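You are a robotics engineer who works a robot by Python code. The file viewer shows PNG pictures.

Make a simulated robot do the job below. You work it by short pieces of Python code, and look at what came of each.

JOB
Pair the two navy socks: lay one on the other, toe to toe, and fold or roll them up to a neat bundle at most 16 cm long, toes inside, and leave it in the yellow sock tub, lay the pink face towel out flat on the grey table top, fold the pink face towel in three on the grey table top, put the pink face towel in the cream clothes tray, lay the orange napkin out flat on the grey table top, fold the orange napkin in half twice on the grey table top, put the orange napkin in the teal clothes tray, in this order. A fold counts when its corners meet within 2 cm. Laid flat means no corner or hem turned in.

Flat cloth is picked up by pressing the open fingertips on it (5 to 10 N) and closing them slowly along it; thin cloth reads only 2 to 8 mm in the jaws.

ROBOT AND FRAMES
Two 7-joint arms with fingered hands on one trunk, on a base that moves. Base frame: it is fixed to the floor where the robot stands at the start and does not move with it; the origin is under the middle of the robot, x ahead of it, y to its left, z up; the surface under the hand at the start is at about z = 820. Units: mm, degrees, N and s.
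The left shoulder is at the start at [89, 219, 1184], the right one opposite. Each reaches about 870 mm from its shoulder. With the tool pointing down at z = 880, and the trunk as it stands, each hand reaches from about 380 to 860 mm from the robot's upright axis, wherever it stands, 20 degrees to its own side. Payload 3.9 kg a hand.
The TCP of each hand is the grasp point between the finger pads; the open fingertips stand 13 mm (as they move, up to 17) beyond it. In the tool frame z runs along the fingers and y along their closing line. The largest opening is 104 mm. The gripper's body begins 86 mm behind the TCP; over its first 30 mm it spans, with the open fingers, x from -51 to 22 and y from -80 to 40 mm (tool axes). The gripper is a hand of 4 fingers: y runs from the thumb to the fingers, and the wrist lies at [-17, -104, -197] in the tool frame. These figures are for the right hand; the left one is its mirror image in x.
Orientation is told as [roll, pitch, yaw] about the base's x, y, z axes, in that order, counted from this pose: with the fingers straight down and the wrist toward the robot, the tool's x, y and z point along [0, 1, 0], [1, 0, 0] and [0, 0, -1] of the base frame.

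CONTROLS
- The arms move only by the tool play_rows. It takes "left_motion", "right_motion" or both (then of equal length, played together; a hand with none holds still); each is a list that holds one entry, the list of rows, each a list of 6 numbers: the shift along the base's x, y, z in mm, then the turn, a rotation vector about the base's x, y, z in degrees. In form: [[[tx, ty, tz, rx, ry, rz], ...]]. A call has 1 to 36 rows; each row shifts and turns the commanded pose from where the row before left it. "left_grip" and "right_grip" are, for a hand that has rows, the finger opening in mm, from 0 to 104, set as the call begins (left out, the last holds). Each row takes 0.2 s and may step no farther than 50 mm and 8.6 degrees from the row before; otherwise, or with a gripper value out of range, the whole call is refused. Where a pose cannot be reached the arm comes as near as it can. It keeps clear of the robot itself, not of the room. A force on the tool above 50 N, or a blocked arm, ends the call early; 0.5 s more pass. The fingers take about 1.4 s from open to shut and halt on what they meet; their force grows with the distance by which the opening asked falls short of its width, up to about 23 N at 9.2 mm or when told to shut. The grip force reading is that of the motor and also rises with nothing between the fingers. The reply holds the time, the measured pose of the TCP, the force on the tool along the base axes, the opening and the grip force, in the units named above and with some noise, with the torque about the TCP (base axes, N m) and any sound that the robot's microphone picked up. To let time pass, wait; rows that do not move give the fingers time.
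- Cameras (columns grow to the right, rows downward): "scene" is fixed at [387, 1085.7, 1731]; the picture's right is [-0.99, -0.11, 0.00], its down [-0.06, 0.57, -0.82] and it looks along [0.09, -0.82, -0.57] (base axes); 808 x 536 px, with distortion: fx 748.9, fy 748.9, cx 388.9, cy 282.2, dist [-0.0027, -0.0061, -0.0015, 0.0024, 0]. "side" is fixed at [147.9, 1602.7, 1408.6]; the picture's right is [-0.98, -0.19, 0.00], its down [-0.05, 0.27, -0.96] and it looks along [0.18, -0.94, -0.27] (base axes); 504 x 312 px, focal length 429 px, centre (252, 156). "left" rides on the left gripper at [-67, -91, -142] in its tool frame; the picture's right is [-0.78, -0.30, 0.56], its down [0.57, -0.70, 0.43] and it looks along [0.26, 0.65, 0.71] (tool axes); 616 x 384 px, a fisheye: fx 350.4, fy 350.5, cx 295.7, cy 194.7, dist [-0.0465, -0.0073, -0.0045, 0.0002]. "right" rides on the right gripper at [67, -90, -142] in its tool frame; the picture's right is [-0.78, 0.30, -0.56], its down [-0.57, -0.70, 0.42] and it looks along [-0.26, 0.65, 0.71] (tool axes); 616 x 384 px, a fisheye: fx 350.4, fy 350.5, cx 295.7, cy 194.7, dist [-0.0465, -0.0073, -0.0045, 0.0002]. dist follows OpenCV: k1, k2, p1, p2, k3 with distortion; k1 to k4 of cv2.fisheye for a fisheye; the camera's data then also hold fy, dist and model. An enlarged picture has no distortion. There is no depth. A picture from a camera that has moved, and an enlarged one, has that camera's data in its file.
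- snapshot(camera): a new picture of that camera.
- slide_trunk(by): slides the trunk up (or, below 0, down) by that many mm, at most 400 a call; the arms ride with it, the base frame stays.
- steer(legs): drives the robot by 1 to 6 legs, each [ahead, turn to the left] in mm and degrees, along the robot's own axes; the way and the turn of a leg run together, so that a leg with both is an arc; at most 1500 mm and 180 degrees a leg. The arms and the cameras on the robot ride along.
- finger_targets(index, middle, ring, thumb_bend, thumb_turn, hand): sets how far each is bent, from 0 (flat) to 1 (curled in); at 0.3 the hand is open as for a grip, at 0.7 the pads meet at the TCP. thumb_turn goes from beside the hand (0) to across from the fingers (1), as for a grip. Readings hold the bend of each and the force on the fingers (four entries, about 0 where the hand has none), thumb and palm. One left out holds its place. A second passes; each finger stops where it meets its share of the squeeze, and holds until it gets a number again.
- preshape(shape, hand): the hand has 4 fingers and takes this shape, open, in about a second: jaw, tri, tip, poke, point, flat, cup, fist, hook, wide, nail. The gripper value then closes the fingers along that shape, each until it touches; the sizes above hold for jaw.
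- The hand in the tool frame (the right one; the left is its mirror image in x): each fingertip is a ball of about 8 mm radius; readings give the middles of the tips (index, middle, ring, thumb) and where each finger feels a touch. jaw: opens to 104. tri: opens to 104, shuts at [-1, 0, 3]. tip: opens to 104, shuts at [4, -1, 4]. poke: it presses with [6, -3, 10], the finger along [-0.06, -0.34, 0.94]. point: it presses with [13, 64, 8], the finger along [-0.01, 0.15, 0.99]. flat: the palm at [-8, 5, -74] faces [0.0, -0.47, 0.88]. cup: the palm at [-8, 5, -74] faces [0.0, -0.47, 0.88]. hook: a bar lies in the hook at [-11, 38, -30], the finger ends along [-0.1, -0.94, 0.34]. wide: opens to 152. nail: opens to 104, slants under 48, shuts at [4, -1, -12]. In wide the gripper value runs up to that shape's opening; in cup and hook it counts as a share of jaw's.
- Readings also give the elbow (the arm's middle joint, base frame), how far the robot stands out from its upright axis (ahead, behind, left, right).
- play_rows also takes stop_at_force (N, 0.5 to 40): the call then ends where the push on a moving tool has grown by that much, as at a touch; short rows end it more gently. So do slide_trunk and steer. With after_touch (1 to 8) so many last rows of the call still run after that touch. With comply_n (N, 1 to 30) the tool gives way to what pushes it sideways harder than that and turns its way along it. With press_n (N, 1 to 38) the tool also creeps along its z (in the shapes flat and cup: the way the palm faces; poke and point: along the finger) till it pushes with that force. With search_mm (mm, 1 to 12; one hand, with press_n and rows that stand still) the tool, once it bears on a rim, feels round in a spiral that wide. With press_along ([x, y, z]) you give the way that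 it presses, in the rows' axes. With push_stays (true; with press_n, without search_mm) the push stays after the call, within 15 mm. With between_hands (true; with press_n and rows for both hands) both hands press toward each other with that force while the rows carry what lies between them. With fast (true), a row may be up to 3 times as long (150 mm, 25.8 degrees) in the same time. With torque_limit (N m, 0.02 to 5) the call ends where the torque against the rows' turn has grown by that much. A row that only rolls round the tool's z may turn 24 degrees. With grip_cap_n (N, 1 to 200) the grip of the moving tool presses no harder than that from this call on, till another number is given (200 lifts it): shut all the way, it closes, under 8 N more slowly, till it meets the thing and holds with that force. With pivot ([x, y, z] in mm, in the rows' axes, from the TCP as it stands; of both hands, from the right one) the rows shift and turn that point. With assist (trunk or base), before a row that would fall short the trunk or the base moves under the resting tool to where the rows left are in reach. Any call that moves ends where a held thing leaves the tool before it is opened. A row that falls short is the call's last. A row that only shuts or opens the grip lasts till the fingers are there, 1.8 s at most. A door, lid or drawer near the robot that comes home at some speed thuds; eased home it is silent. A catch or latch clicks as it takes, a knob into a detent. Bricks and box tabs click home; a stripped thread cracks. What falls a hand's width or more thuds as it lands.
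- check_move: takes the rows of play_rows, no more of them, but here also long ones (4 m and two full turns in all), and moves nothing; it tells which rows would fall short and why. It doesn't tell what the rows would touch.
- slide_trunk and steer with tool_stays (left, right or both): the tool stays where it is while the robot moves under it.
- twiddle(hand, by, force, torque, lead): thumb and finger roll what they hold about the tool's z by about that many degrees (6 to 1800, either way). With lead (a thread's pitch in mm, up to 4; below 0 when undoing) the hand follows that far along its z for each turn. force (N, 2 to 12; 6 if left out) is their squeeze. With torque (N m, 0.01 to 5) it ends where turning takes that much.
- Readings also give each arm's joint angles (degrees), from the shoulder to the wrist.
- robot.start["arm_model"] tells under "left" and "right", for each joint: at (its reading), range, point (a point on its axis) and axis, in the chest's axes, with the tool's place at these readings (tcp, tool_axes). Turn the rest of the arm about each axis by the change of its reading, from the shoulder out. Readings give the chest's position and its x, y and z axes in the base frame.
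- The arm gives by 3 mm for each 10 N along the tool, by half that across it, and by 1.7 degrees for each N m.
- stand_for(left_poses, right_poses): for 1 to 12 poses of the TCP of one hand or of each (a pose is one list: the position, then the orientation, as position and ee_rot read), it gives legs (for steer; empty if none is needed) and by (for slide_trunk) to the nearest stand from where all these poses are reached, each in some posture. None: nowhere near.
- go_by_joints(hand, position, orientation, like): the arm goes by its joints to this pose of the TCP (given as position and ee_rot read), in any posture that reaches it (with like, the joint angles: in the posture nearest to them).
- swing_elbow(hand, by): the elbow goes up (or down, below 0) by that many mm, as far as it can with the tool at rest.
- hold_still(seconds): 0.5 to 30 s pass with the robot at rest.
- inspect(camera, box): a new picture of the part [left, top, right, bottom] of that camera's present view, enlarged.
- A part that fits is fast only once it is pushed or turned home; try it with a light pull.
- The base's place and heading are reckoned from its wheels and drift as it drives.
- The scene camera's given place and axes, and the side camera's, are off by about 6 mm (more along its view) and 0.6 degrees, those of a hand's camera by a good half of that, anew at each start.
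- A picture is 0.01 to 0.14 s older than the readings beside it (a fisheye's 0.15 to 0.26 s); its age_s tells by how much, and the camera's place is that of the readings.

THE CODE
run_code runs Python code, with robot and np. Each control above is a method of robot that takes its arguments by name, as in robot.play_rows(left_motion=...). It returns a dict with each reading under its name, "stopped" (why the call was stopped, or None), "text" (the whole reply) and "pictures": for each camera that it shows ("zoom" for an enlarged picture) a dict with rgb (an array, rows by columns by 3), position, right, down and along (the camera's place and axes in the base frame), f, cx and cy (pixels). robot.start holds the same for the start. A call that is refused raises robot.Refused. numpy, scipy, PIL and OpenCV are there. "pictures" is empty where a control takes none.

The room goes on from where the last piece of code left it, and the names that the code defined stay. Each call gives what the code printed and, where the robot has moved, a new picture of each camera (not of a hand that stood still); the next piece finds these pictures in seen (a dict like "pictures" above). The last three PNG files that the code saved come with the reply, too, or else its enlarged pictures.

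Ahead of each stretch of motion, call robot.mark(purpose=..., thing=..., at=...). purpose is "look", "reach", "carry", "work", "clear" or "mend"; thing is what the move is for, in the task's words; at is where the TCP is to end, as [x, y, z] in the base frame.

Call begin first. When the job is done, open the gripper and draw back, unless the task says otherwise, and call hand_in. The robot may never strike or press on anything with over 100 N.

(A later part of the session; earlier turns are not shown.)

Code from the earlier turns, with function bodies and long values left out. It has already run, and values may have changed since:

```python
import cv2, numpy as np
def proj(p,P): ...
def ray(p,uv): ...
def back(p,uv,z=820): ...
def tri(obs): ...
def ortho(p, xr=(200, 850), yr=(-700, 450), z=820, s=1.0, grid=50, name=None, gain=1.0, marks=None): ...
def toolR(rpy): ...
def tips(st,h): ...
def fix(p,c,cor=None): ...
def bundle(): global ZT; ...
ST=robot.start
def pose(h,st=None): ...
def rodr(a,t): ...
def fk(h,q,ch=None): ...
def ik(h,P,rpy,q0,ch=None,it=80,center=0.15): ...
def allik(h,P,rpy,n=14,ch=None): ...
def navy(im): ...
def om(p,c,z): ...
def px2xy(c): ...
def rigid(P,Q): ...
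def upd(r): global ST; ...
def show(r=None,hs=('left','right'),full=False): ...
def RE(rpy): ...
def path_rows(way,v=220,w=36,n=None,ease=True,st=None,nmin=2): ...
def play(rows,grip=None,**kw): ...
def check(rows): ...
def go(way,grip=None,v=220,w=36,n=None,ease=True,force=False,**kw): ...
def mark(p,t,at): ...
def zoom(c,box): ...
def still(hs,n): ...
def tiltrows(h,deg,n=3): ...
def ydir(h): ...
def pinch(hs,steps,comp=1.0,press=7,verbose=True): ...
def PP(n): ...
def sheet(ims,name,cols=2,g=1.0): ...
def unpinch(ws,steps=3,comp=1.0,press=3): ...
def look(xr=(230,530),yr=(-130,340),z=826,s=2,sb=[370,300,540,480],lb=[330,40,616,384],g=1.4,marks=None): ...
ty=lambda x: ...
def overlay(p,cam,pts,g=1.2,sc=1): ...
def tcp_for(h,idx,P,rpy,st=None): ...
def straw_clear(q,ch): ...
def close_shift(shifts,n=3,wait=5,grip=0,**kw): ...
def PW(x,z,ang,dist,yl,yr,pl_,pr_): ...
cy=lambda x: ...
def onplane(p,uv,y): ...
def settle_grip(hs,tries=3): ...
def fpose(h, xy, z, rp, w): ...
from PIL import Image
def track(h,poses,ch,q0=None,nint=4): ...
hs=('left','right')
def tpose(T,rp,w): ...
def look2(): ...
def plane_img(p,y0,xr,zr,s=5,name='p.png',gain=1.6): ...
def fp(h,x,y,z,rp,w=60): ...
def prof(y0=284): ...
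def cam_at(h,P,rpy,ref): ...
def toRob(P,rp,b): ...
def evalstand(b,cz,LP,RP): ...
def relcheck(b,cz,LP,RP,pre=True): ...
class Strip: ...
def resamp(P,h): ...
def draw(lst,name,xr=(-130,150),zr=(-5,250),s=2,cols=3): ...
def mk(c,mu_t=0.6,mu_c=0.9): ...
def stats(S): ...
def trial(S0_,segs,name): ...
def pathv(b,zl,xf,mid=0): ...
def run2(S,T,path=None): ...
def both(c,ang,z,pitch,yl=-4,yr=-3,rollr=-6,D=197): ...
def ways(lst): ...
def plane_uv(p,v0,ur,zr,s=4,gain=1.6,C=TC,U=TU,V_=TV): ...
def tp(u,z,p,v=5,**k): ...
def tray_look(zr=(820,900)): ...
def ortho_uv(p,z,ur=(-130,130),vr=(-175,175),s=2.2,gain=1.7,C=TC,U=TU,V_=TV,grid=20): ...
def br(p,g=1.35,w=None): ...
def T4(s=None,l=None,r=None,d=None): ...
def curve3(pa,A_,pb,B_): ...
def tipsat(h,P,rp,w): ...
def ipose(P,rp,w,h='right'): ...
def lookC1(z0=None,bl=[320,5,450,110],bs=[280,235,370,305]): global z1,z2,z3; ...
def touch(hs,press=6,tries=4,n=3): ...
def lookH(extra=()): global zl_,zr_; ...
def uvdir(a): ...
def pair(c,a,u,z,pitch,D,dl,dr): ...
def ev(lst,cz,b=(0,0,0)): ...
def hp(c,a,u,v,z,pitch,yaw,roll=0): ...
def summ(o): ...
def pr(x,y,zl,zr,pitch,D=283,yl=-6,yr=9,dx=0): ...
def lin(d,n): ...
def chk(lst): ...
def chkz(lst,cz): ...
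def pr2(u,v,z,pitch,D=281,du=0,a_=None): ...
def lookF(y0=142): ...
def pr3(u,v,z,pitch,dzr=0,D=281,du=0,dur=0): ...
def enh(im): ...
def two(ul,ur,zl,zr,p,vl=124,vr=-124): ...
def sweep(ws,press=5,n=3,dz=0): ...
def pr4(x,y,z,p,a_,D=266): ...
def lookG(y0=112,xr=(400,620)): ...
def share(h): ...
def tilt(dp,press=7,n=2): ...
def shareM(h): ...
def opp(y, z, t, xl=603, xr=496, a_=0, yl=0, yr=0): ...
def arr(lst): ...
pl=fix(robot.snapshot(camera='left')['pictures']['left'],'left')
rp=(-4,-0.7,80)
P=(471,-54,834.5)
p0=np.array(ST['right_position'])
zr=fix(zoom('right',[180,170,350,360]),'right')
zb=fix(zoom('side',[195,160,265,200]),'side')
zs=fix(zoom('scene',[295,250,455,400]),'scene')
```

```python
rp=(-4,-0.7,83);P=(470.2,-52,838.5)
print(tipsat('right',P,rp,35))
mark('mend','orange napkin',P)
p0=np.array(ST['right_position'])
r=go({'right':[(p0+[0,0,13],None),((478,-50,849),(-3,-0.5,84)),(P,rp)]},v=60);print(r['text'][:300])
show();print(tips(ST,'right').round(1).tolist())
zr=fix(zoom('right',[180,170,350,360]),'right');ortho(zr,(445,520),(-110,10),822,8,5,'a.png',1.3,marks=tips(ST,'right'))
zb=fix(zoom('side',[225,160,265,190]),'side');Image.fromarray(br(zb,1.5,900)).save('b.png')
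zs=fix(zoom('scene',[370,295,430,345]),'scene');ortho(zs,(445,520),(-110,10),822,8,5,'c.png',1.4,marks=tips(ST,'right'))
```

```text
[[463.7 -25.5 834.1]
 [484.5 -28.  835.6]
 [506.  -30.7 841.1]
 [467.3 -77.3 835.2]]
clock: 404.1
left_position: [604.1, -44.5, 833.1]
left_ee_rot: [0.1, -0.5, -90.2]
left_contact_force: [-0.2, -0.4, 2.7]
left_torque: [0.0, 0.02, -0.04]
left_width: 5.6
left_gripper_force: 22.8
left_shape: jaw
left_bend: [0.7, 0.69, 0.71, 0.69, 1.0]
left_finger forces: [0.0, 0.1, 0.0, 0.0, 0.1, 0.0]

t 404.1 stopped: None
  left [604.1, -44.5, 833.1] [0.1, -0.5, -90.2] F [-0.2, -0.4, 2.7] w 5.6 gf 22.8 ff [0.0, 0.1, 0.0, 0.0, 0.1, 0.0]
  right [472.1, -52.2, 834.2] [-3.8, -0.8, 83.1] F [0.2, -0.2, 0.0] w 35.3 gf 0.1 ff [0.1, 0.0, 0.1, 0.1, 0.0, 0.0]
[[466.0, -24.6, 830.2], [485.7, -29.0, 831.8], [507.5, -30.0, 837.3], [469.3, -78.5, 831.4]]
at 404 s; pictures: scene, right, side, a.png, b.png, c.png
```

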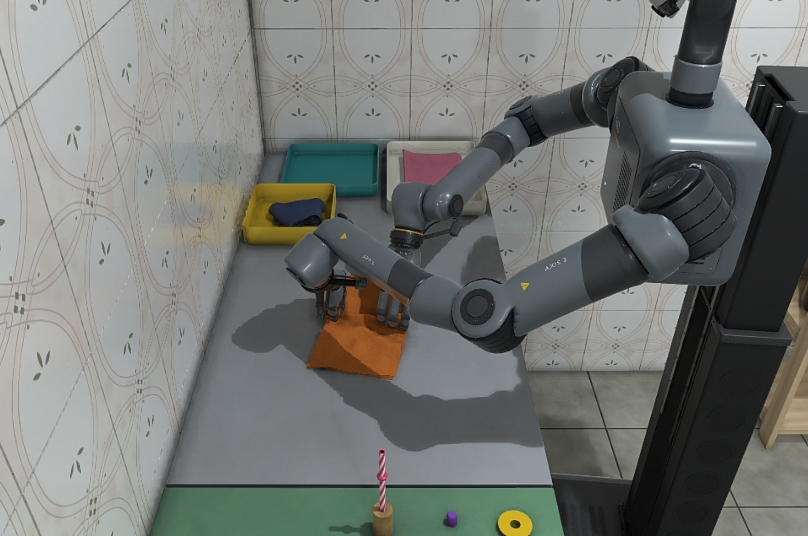

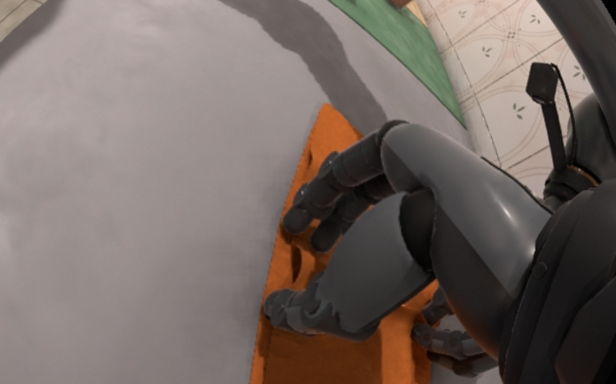

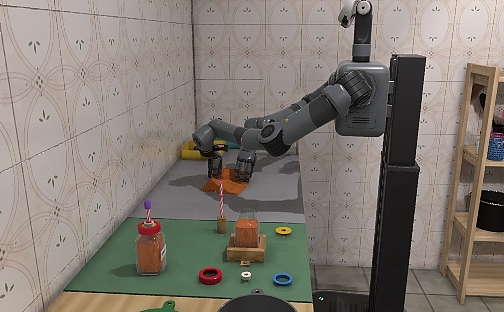

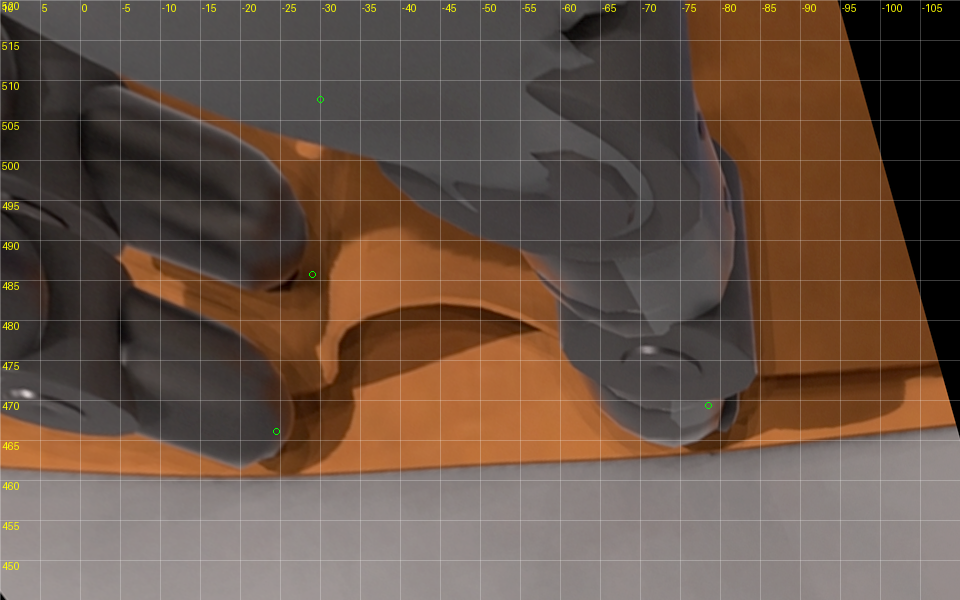

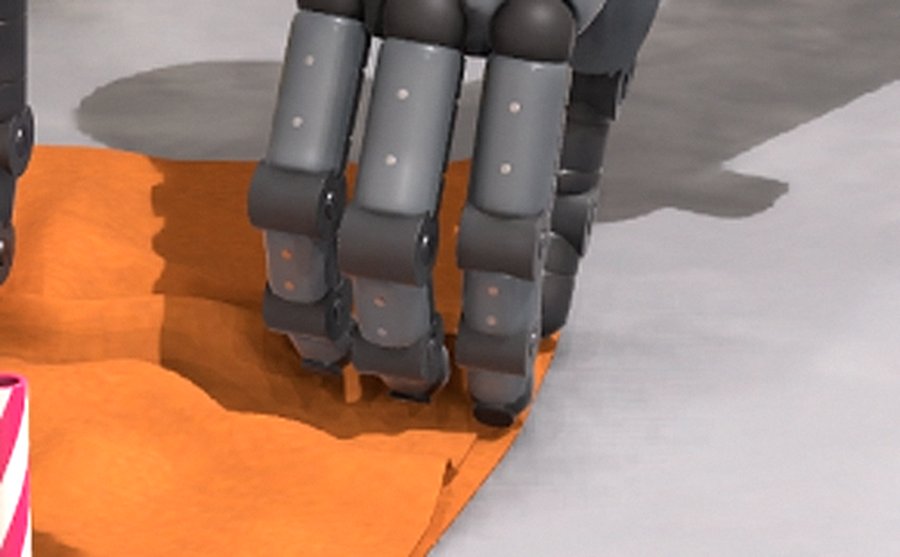

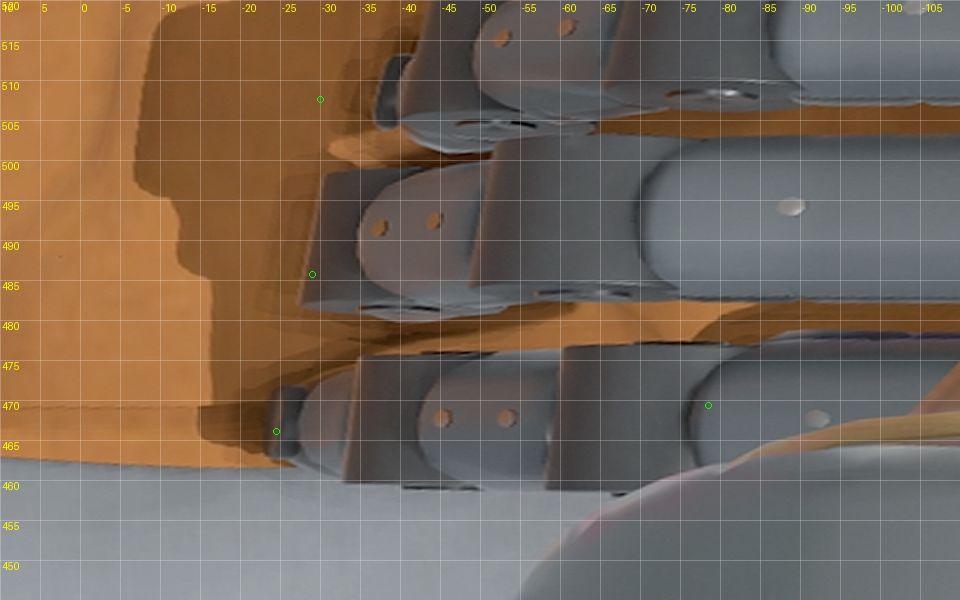

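```python
play({'right':lin((-1.2,0,-1.5),1)})
touch(('right',),7);print(share('right'),tips(ST,'right').round(1).tolist())
pinch(('right',),[24,12,0],comp=0.4,press=8,verbose=False)
settle_grip(('right',));show();print(tips(ST,'right').round(1).tolist())
lookH([('side',[215,160,275,197])])
zs=fix(zoom('scene',[295,250,455,400]),'scene');ortho(zs,(420,660),(-250,170),822,2.4,20,'c.png',1.4)
```

```text
(np.float64(0.2), np.float64(8.1)) [[464.8, -27.6, 829.2], [483.5, -30.4, 831.1], [505.3, -31.4, 836.6], [467.1, -79.9, 830.8]]
t 409.1 stopped: None
  left [603.7, -44.4, 833.2] [0.2, -0.5, -90.2] F [1.2, -0.6, 1.4] w 5.6 gf 23.1 ff [0.1, 0.0, 0.0, 0.0, 0.1, 0.0]
  right [471.6, -45.4, 830.7] [-4.2, -1.0, 83.1] F [-1.0, -0.8, 7.4] w 3.7 gf 23.1 ff [0.2, 0.0, 0.1, 0.0, 0.1, 0.0]
[[465.6, -42.0, 829.4], [483.7, -36.8, 828.7], [501.9, -43.5, 831.5], [472.1, -47.6, 830.5]]
at 409 s; pictures: scene, right, side, a.png, b.png, c.png
```

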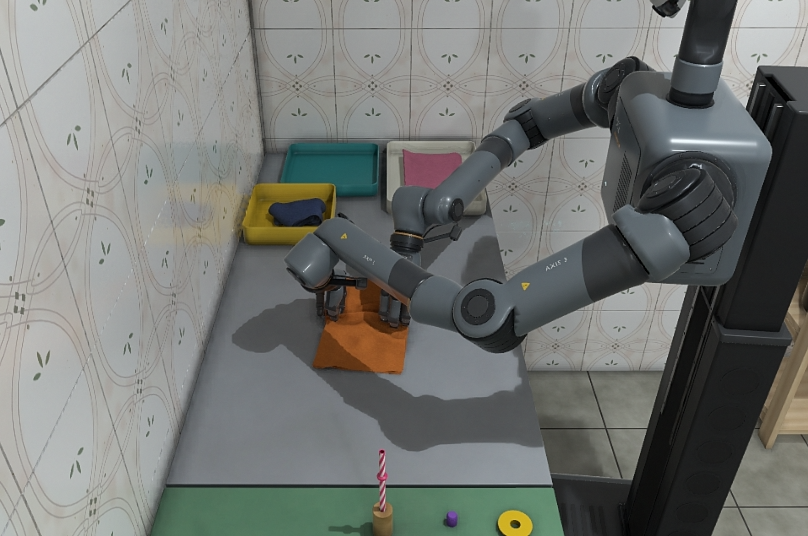

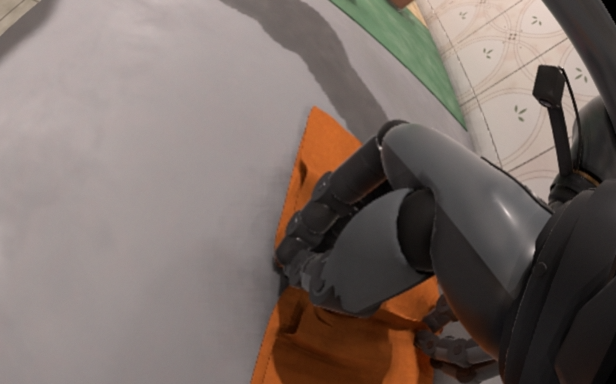

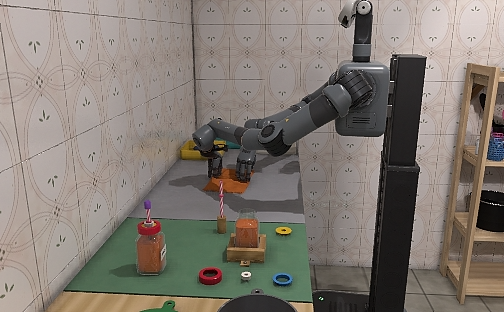

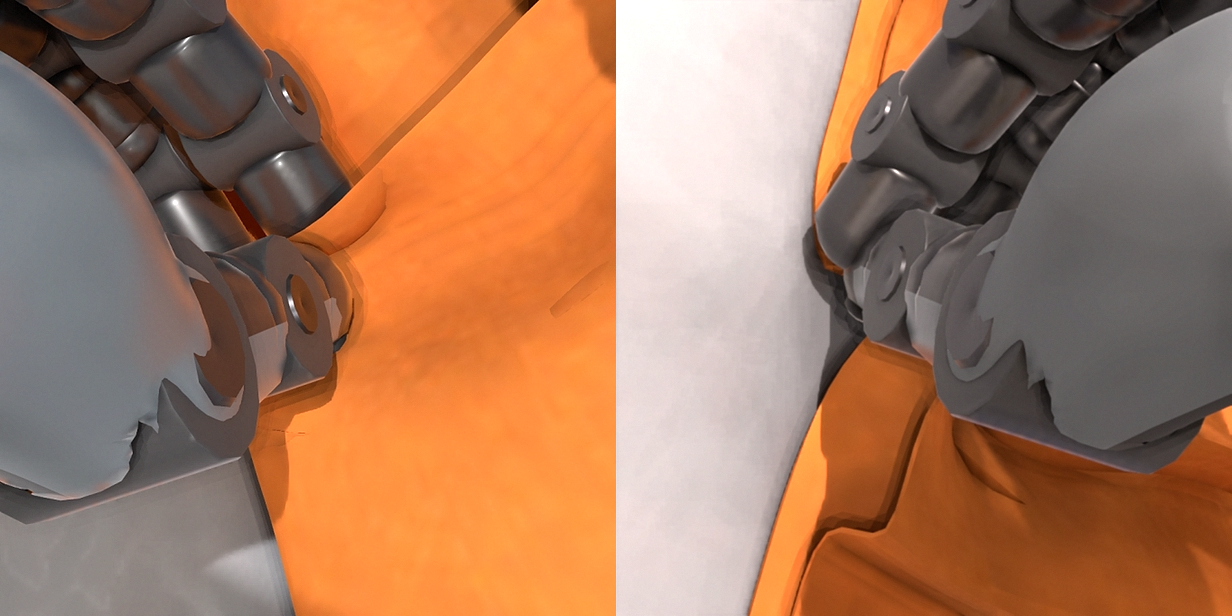

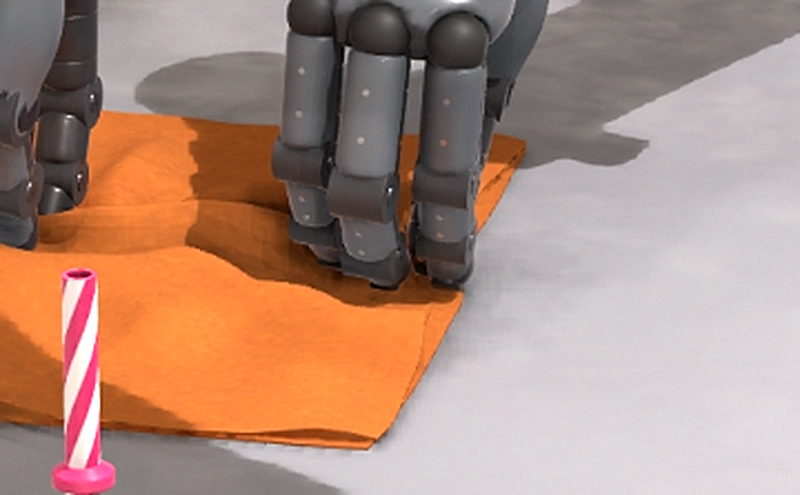

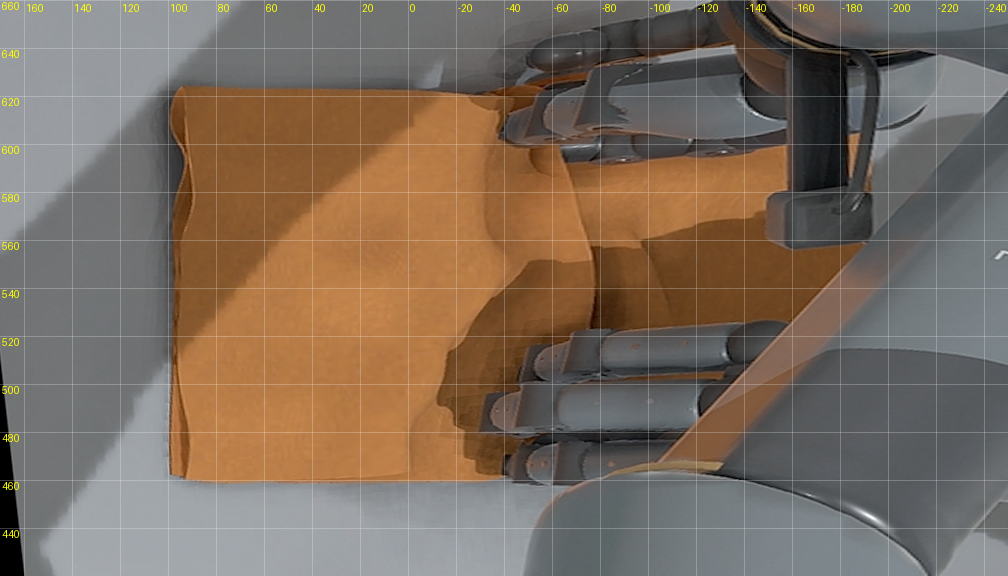

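```python
zl=zoom('left',[400,110,560,270]);zr=zoom('right',[235,220,335,340]);zs=zoom('scene',[370,295,425,335])
A=br(zl,1.7,700);B=br(zr,1.6,700);Image.fromarray(np.hstack([A[:700],B[:700]])).save('a.png');Image.fromarray(br(zs,1.8,1000)).save('b.png')
print(ST['right_fingertips'],ST['right_bend'])
```

```text
[[6.4, 2.6, 0.9], [-10.8, 10.0, 3.0], [-29.8, 5.5, 1.5], [-0.7, -2.1, 0.2]] [0.72, 0.7, 0.71, 0.7, 1.0]
at 409 s; pictures: a.png, b.png
```

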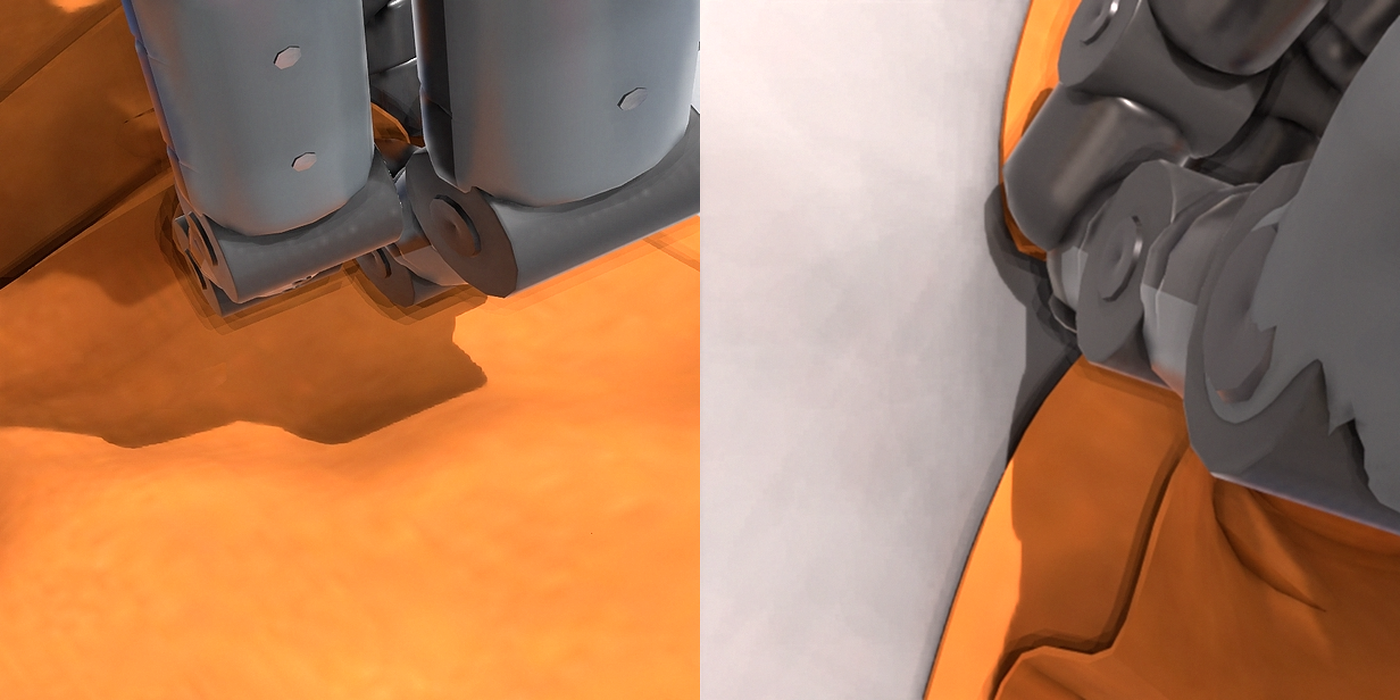

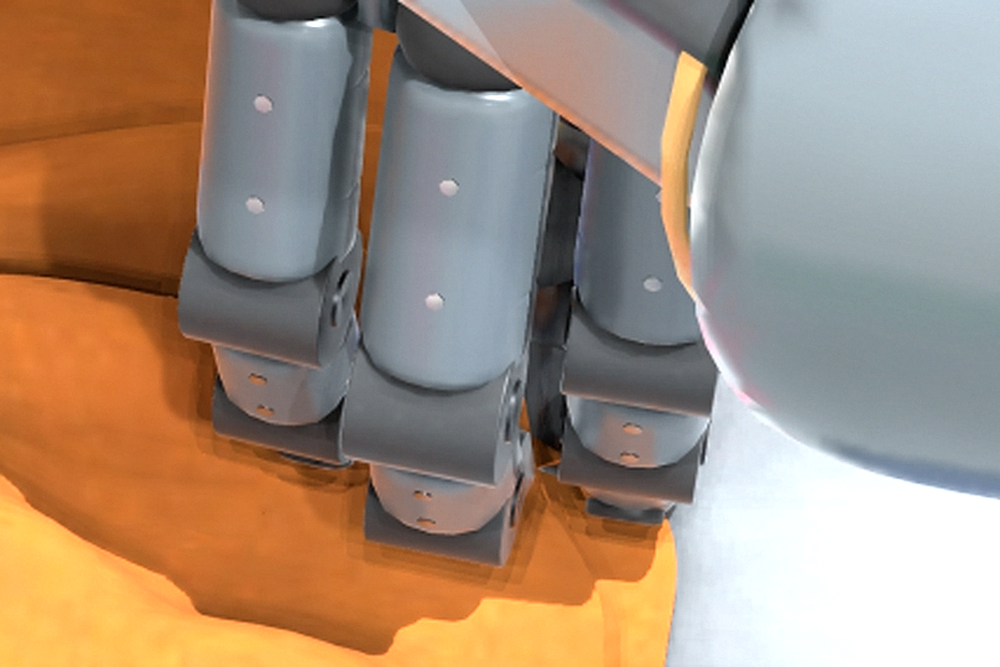

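```python
r=play({'right':lin((0,0,16),3)});show()
zr=zoom('right',[215,200,345,350]);Image.fromarray(br(zr,1.6,800)).save('a.png')
zb=zoom('side',[215,160,275,197]);Image.fromarray(br(zb,1.5,1000)).save('b.png')
zs=zoom('scene',[350,290,425,340]);Image.fromarray(br(zs,1.8,1000)).save('c.png')
```

```text
t 410.1 stopped: None
  left [604.1, -44.4, 833.1] [0.1, -0.5, -90.2] F [-0.2, -0.3, 2.9] w 5.6 gf 23.5 ff [0.0, 0.1, 0.0, 0.0, 0.0, 0.1]
  right [471.5, -47.3, 841.3] [-3.9, -0.8, 83.1] F [0.5, 0.0, 0.0] w 0.5 gf 22.9 ff [0.0, 0.0, 0.0, 0.1, 0.0, 0.1]
at 410 s; pictures: scene, right, side, a.png, b.png, c.png
```

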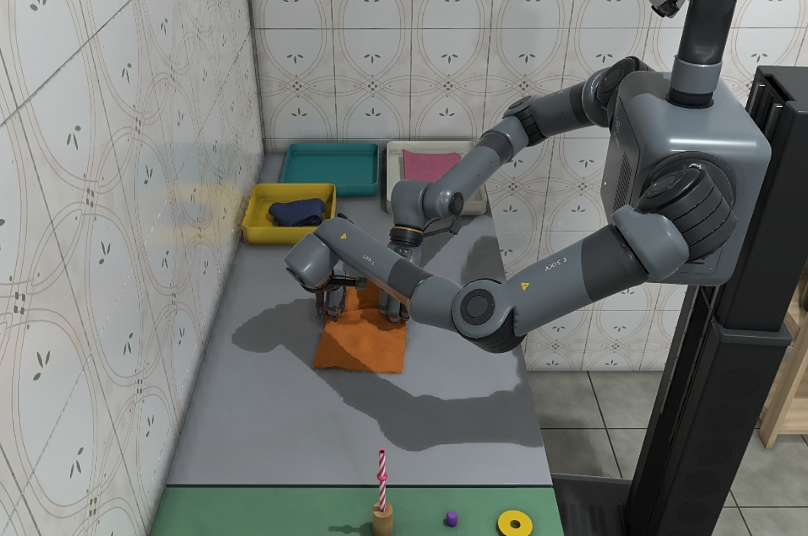

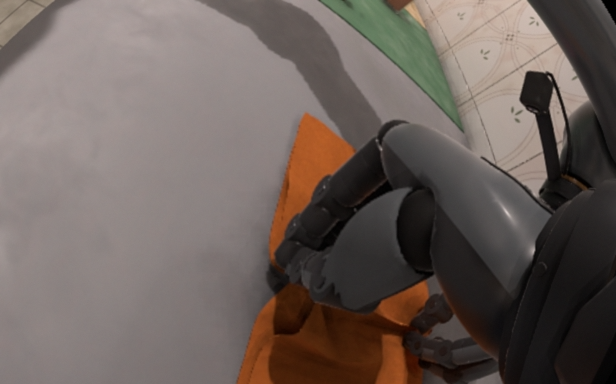

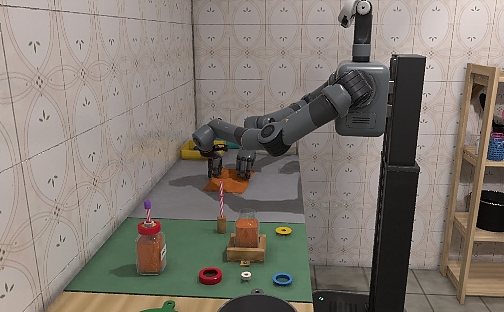

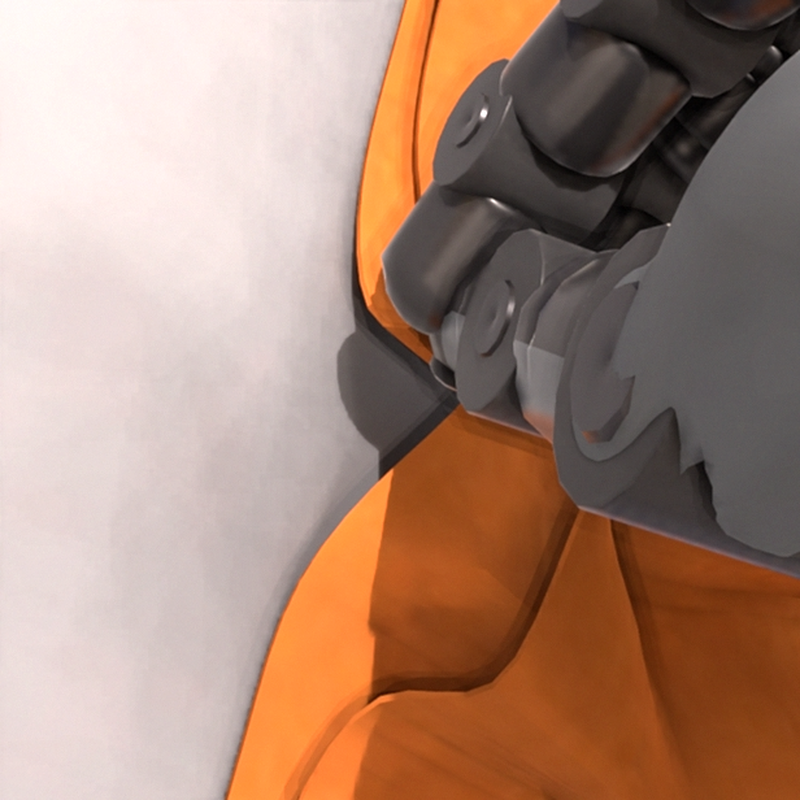

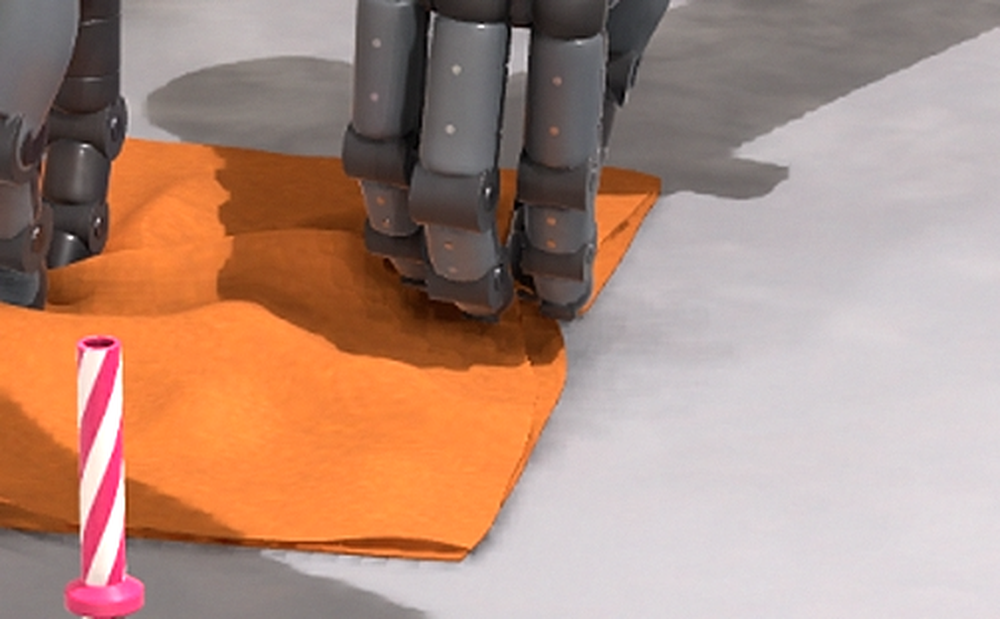

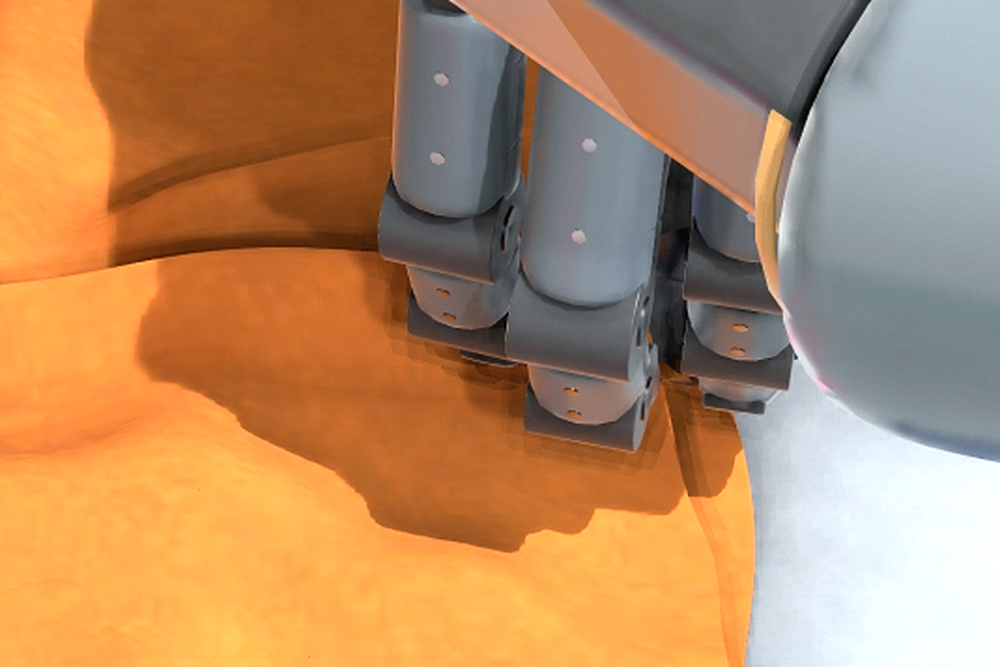

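```python
mark('mend','orange napkin',[490,-44,835])
r=play(still(('right',),3),grip={'right':42});print(r['stopped'])
zr=zoom('right',[215,200,345,350]);Image.fromarray(br(zr,1.6,800)).save('b.png')
r=go({'right':[((487,-45,843),(0,0,89)),((490,-45,837),(0,0,90))]},v=50);print(r['stopped'])
show();print(tips(ST,'right').round(1).tolist())
zr=fix(zoom('right',[180,170,350,360]),'right');ortho(zr,(445,520),(-110,10),822,8,5,'a.png',1.3,marks=tips(ST,'right'))
zs=fix(zoom('scene',[295,250,455,400]),'scene');ortho(zs,(420,660),(-250,170),822,2.4,20,'c.png',1.4)
```

```text
None
None
t 413.0 stopped: None
  left [604.2, -44.4, 833.1] [0.1, -0.5, -90.2] F [0.4, 0.2, 3.0] w 5.6 gf 22.8 ff [0.0, 0.0, 0.0, 0.0, 0.1, 0.0]
  right [490.4, -43.3, 838.4] [-0.1, 0.3, 90.3] F [-0.1, 0.1, 0.1] w 43.0 gf 0.1 ff [0.1, 0.0, 0.0, 0.1, 0.0, 0.1]
[[481.2, -14.1, 834.7], [501.6, -13.9, 834.4], [522.7, -14.8, 838.9], [491.1, -73.1, 836.5]]
at 413 s; pictures: scene, right, side, b.png, a.png, c.png
```

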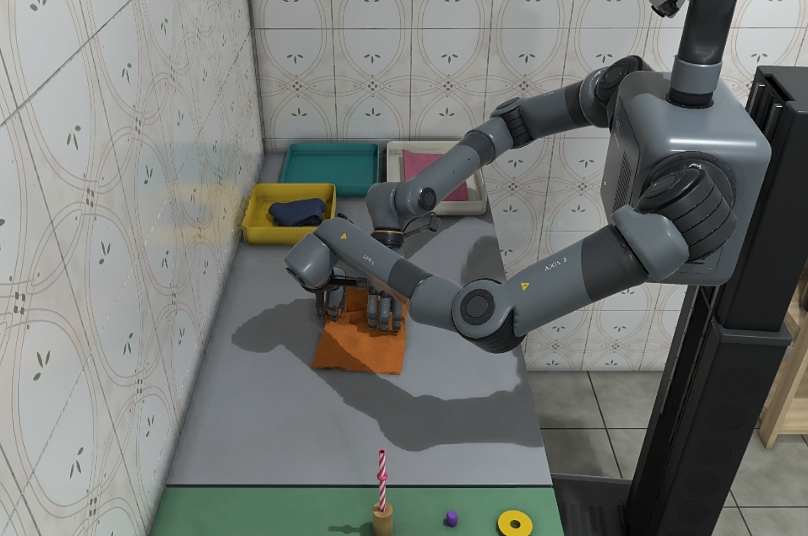

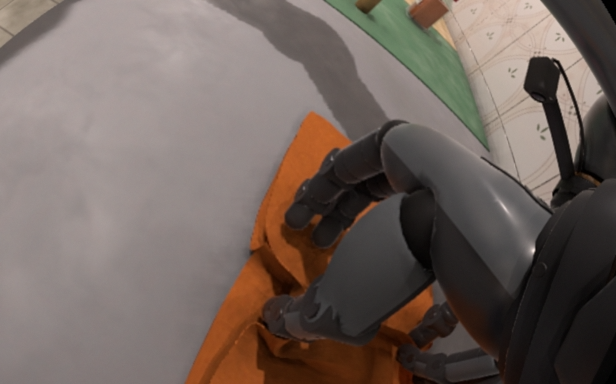

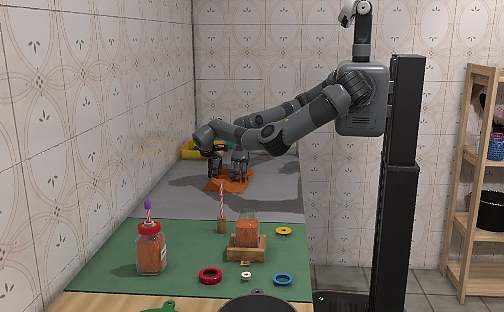

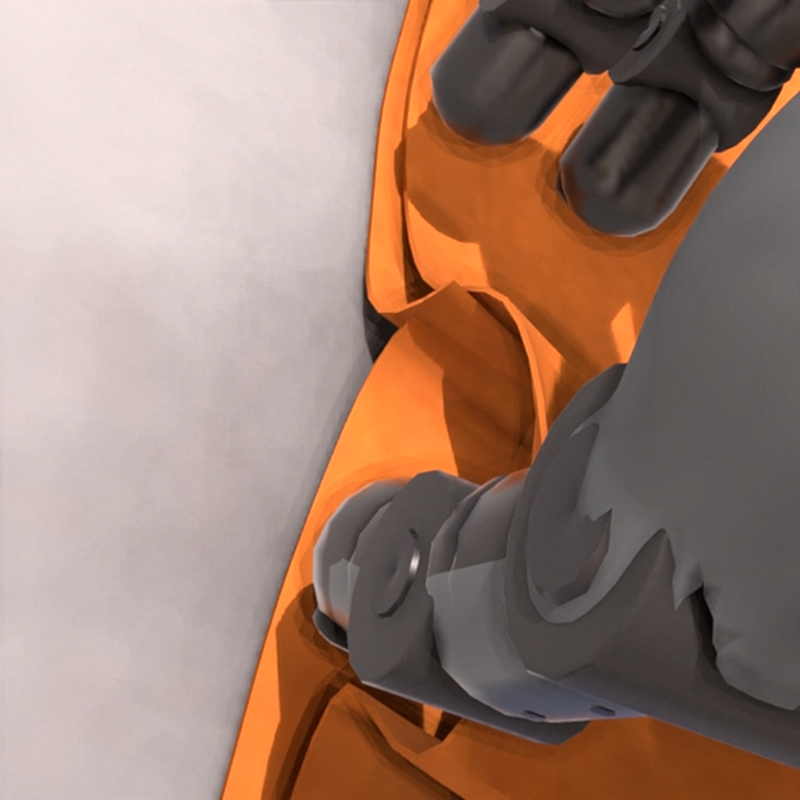

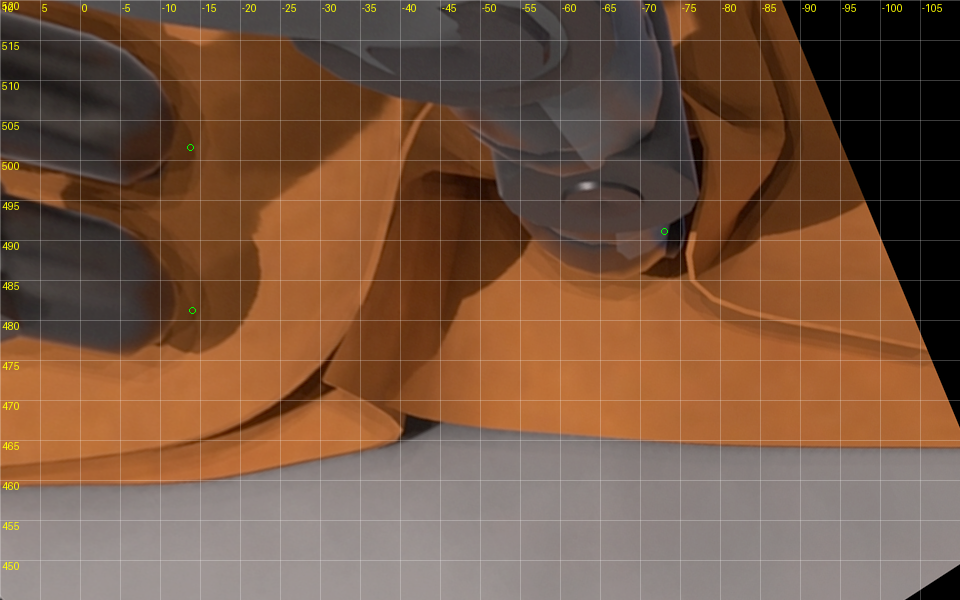

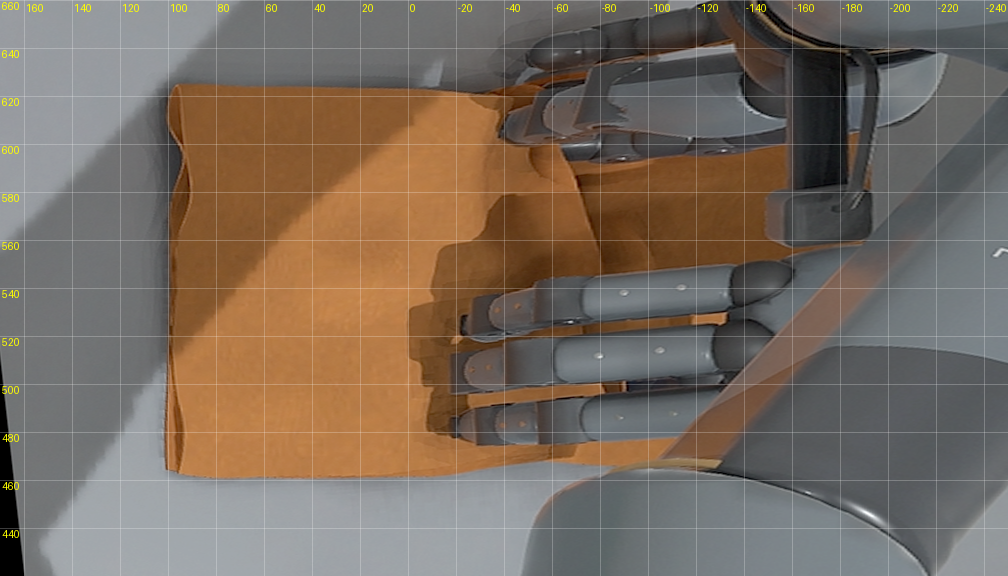

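```python
r=go({'right':[((483,-41.5,837.5),(0,0,90))]},grip={'right':16},n=3);print(r['stopped'])
r=go({'right':[((483,-41.5,834.3),(0,0,90))]},n=2)
touch(('right',),3.5,tries=2,n=2);print(share('right'),tips(ST,'right').round(1).tolist())
zr=zoom('right',[215,200,345,350]);A=br(zr,1.6,700)
play(still(('right',),4),grip={'right':0},press_n=4);settle_grip(('right',));show();print(tips(ST,'right').round(1).tolist())
zr=zoom('right',[215,200,345,350]);Image.fromarray(np.hstack([A,br(zr,1.6,700)])).save('a.png')
zs=fix(zoom('scene',[295,250,455,400]),'scene');ortho(zs,(420,660),(-250,170),822,2.4,20,'c.png',1.4)
```

```text
None
(np.float64(4.5), np.float64(1.1)) [[473.9, -25.5, 830.1], [493.0, -26.5, 829.7], [511.7, -25.0, 833.5], [481.3, -59.0, 830.8]]
t 417.1 stopped: None
  left [604.0, -44.5, 833.1] [0.2, -0.5, -90.2] F [0.6, -0.9, 2.7] w 5.6 gf 23.3 ff [0.0, 0.0, 0.0, 0.0, 0.0, 0.0]
  right [482.0, -41.8, 834.3] [0.2, 0.2, 90.1] F [-0.5, -0.8, 2.9] w 0.0 gf 22.8 ff [0.0, 0.0, 0.0, 0.0, 0.0, 0.0]
[[474.9, -37.6, 829.4], [492.8, -37.6, 830.5], [511.2, -41.0, 834.2], [482.8, -52.7, 830.4]]
at 418 s; pictures: scene, right, side, a.png, c.png
```

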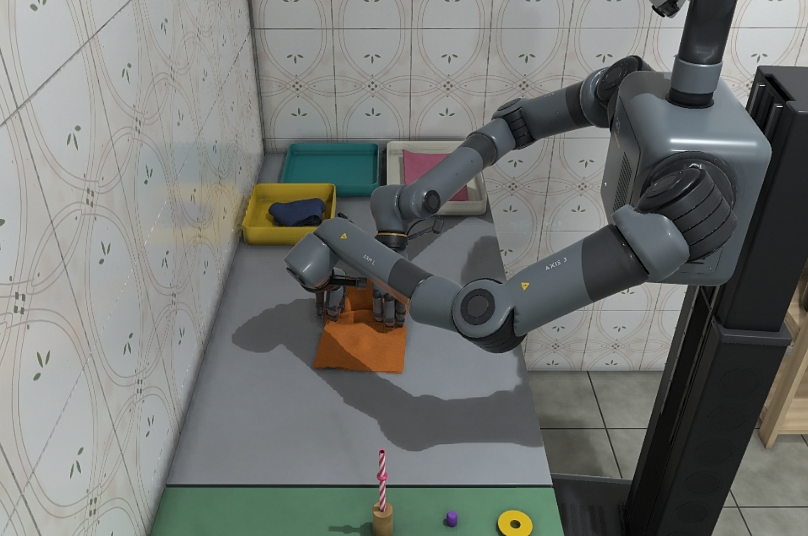

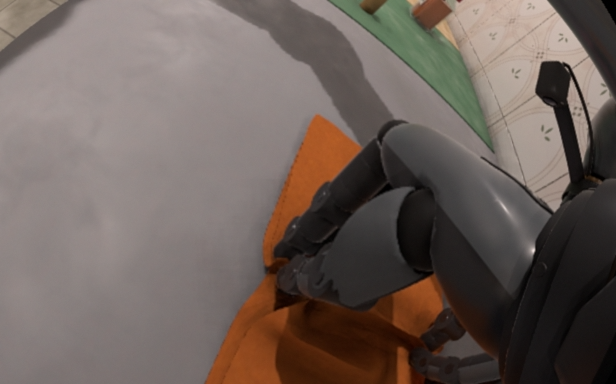

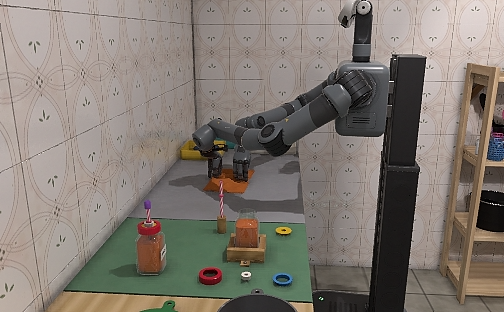

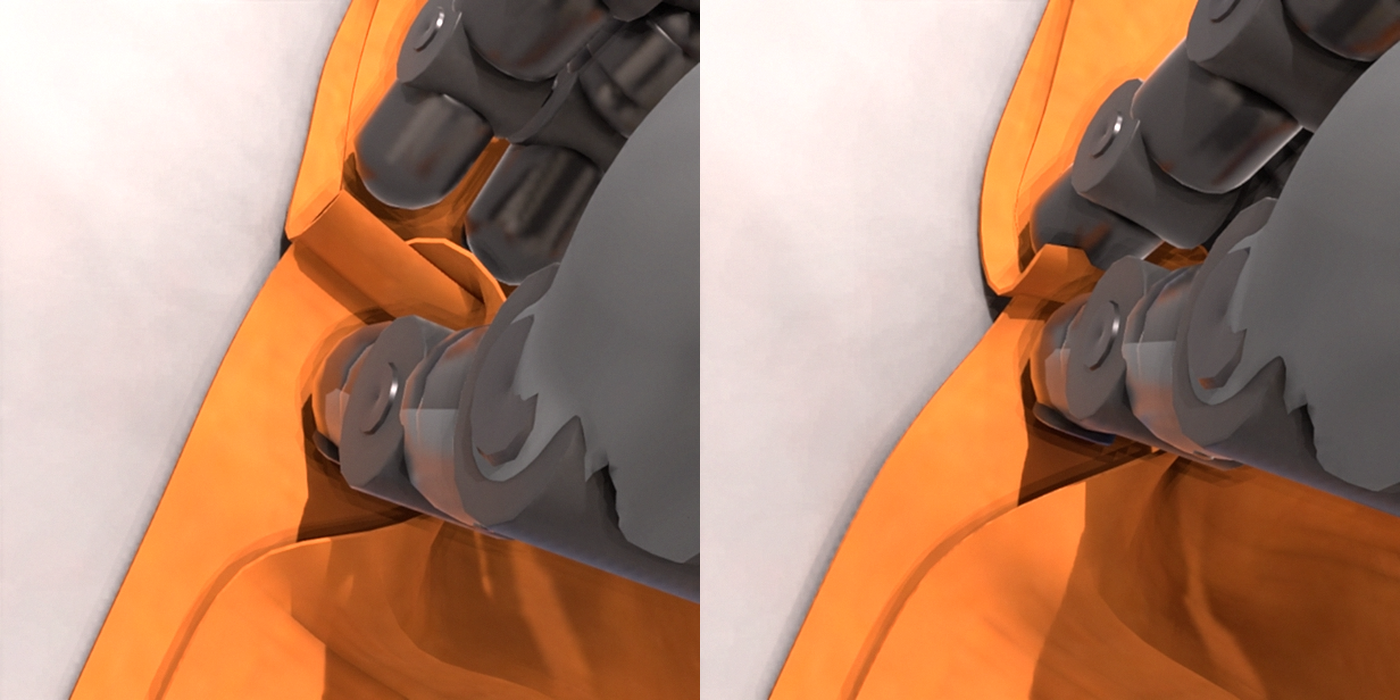

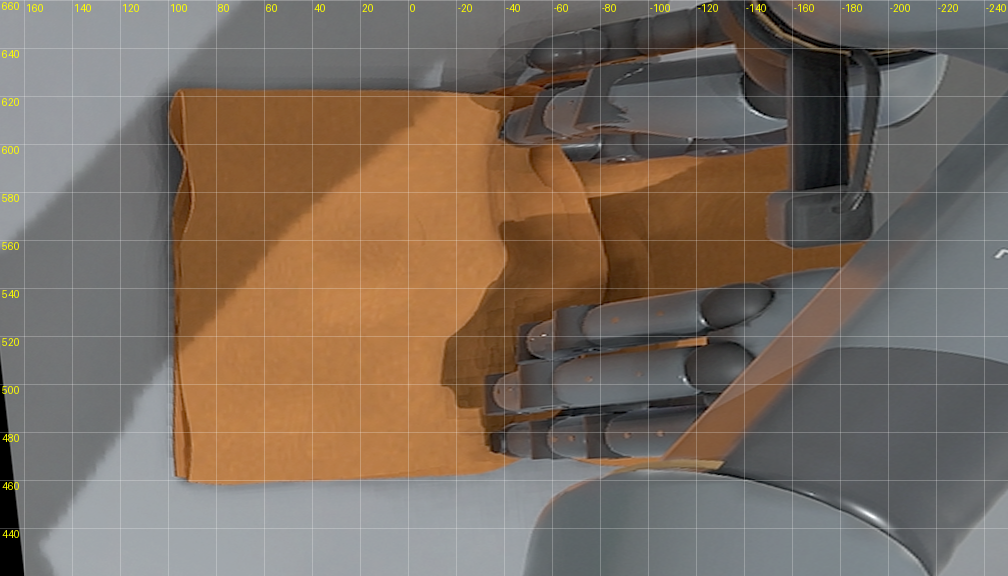

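```python
def opp2(y,z,t,xl=603.5,xr=482.5,dy=-1.5):
    return (np.array([xl,y+dy,z]),(0,-t,-90)),(np.array([xr,y-dy,z]),(0,t,90))
mark('work','orange napkin',[543,-43,885])
r=go(ways([opp2(-43,885,0)]),v=60);show()
lookH([('scene',[300,265,430,385]),('side',[195,140,275,200])])
```

```text
t 419.8 stopped: None
  left [604.4, -45.1, 884.0] [0.0, 0.1, -90.3] F [-1.1, -0.8, -0.4] w 5.5 gf 23.0 ff [0.0, 0.0, 0.0, 0.0, 0.0, 0.0]
  right [483.3, -40.9, 881.9] [0.4, -0.2, 90.2] F [-0.5, 0.5, -0.2] w 0.0 gf 23.3 ff [0.0, 0.0, 0.1, 0.1, 0.0, 0.0]
at 420 s; pictures: scene, right, left, side, a.png, b.png
```

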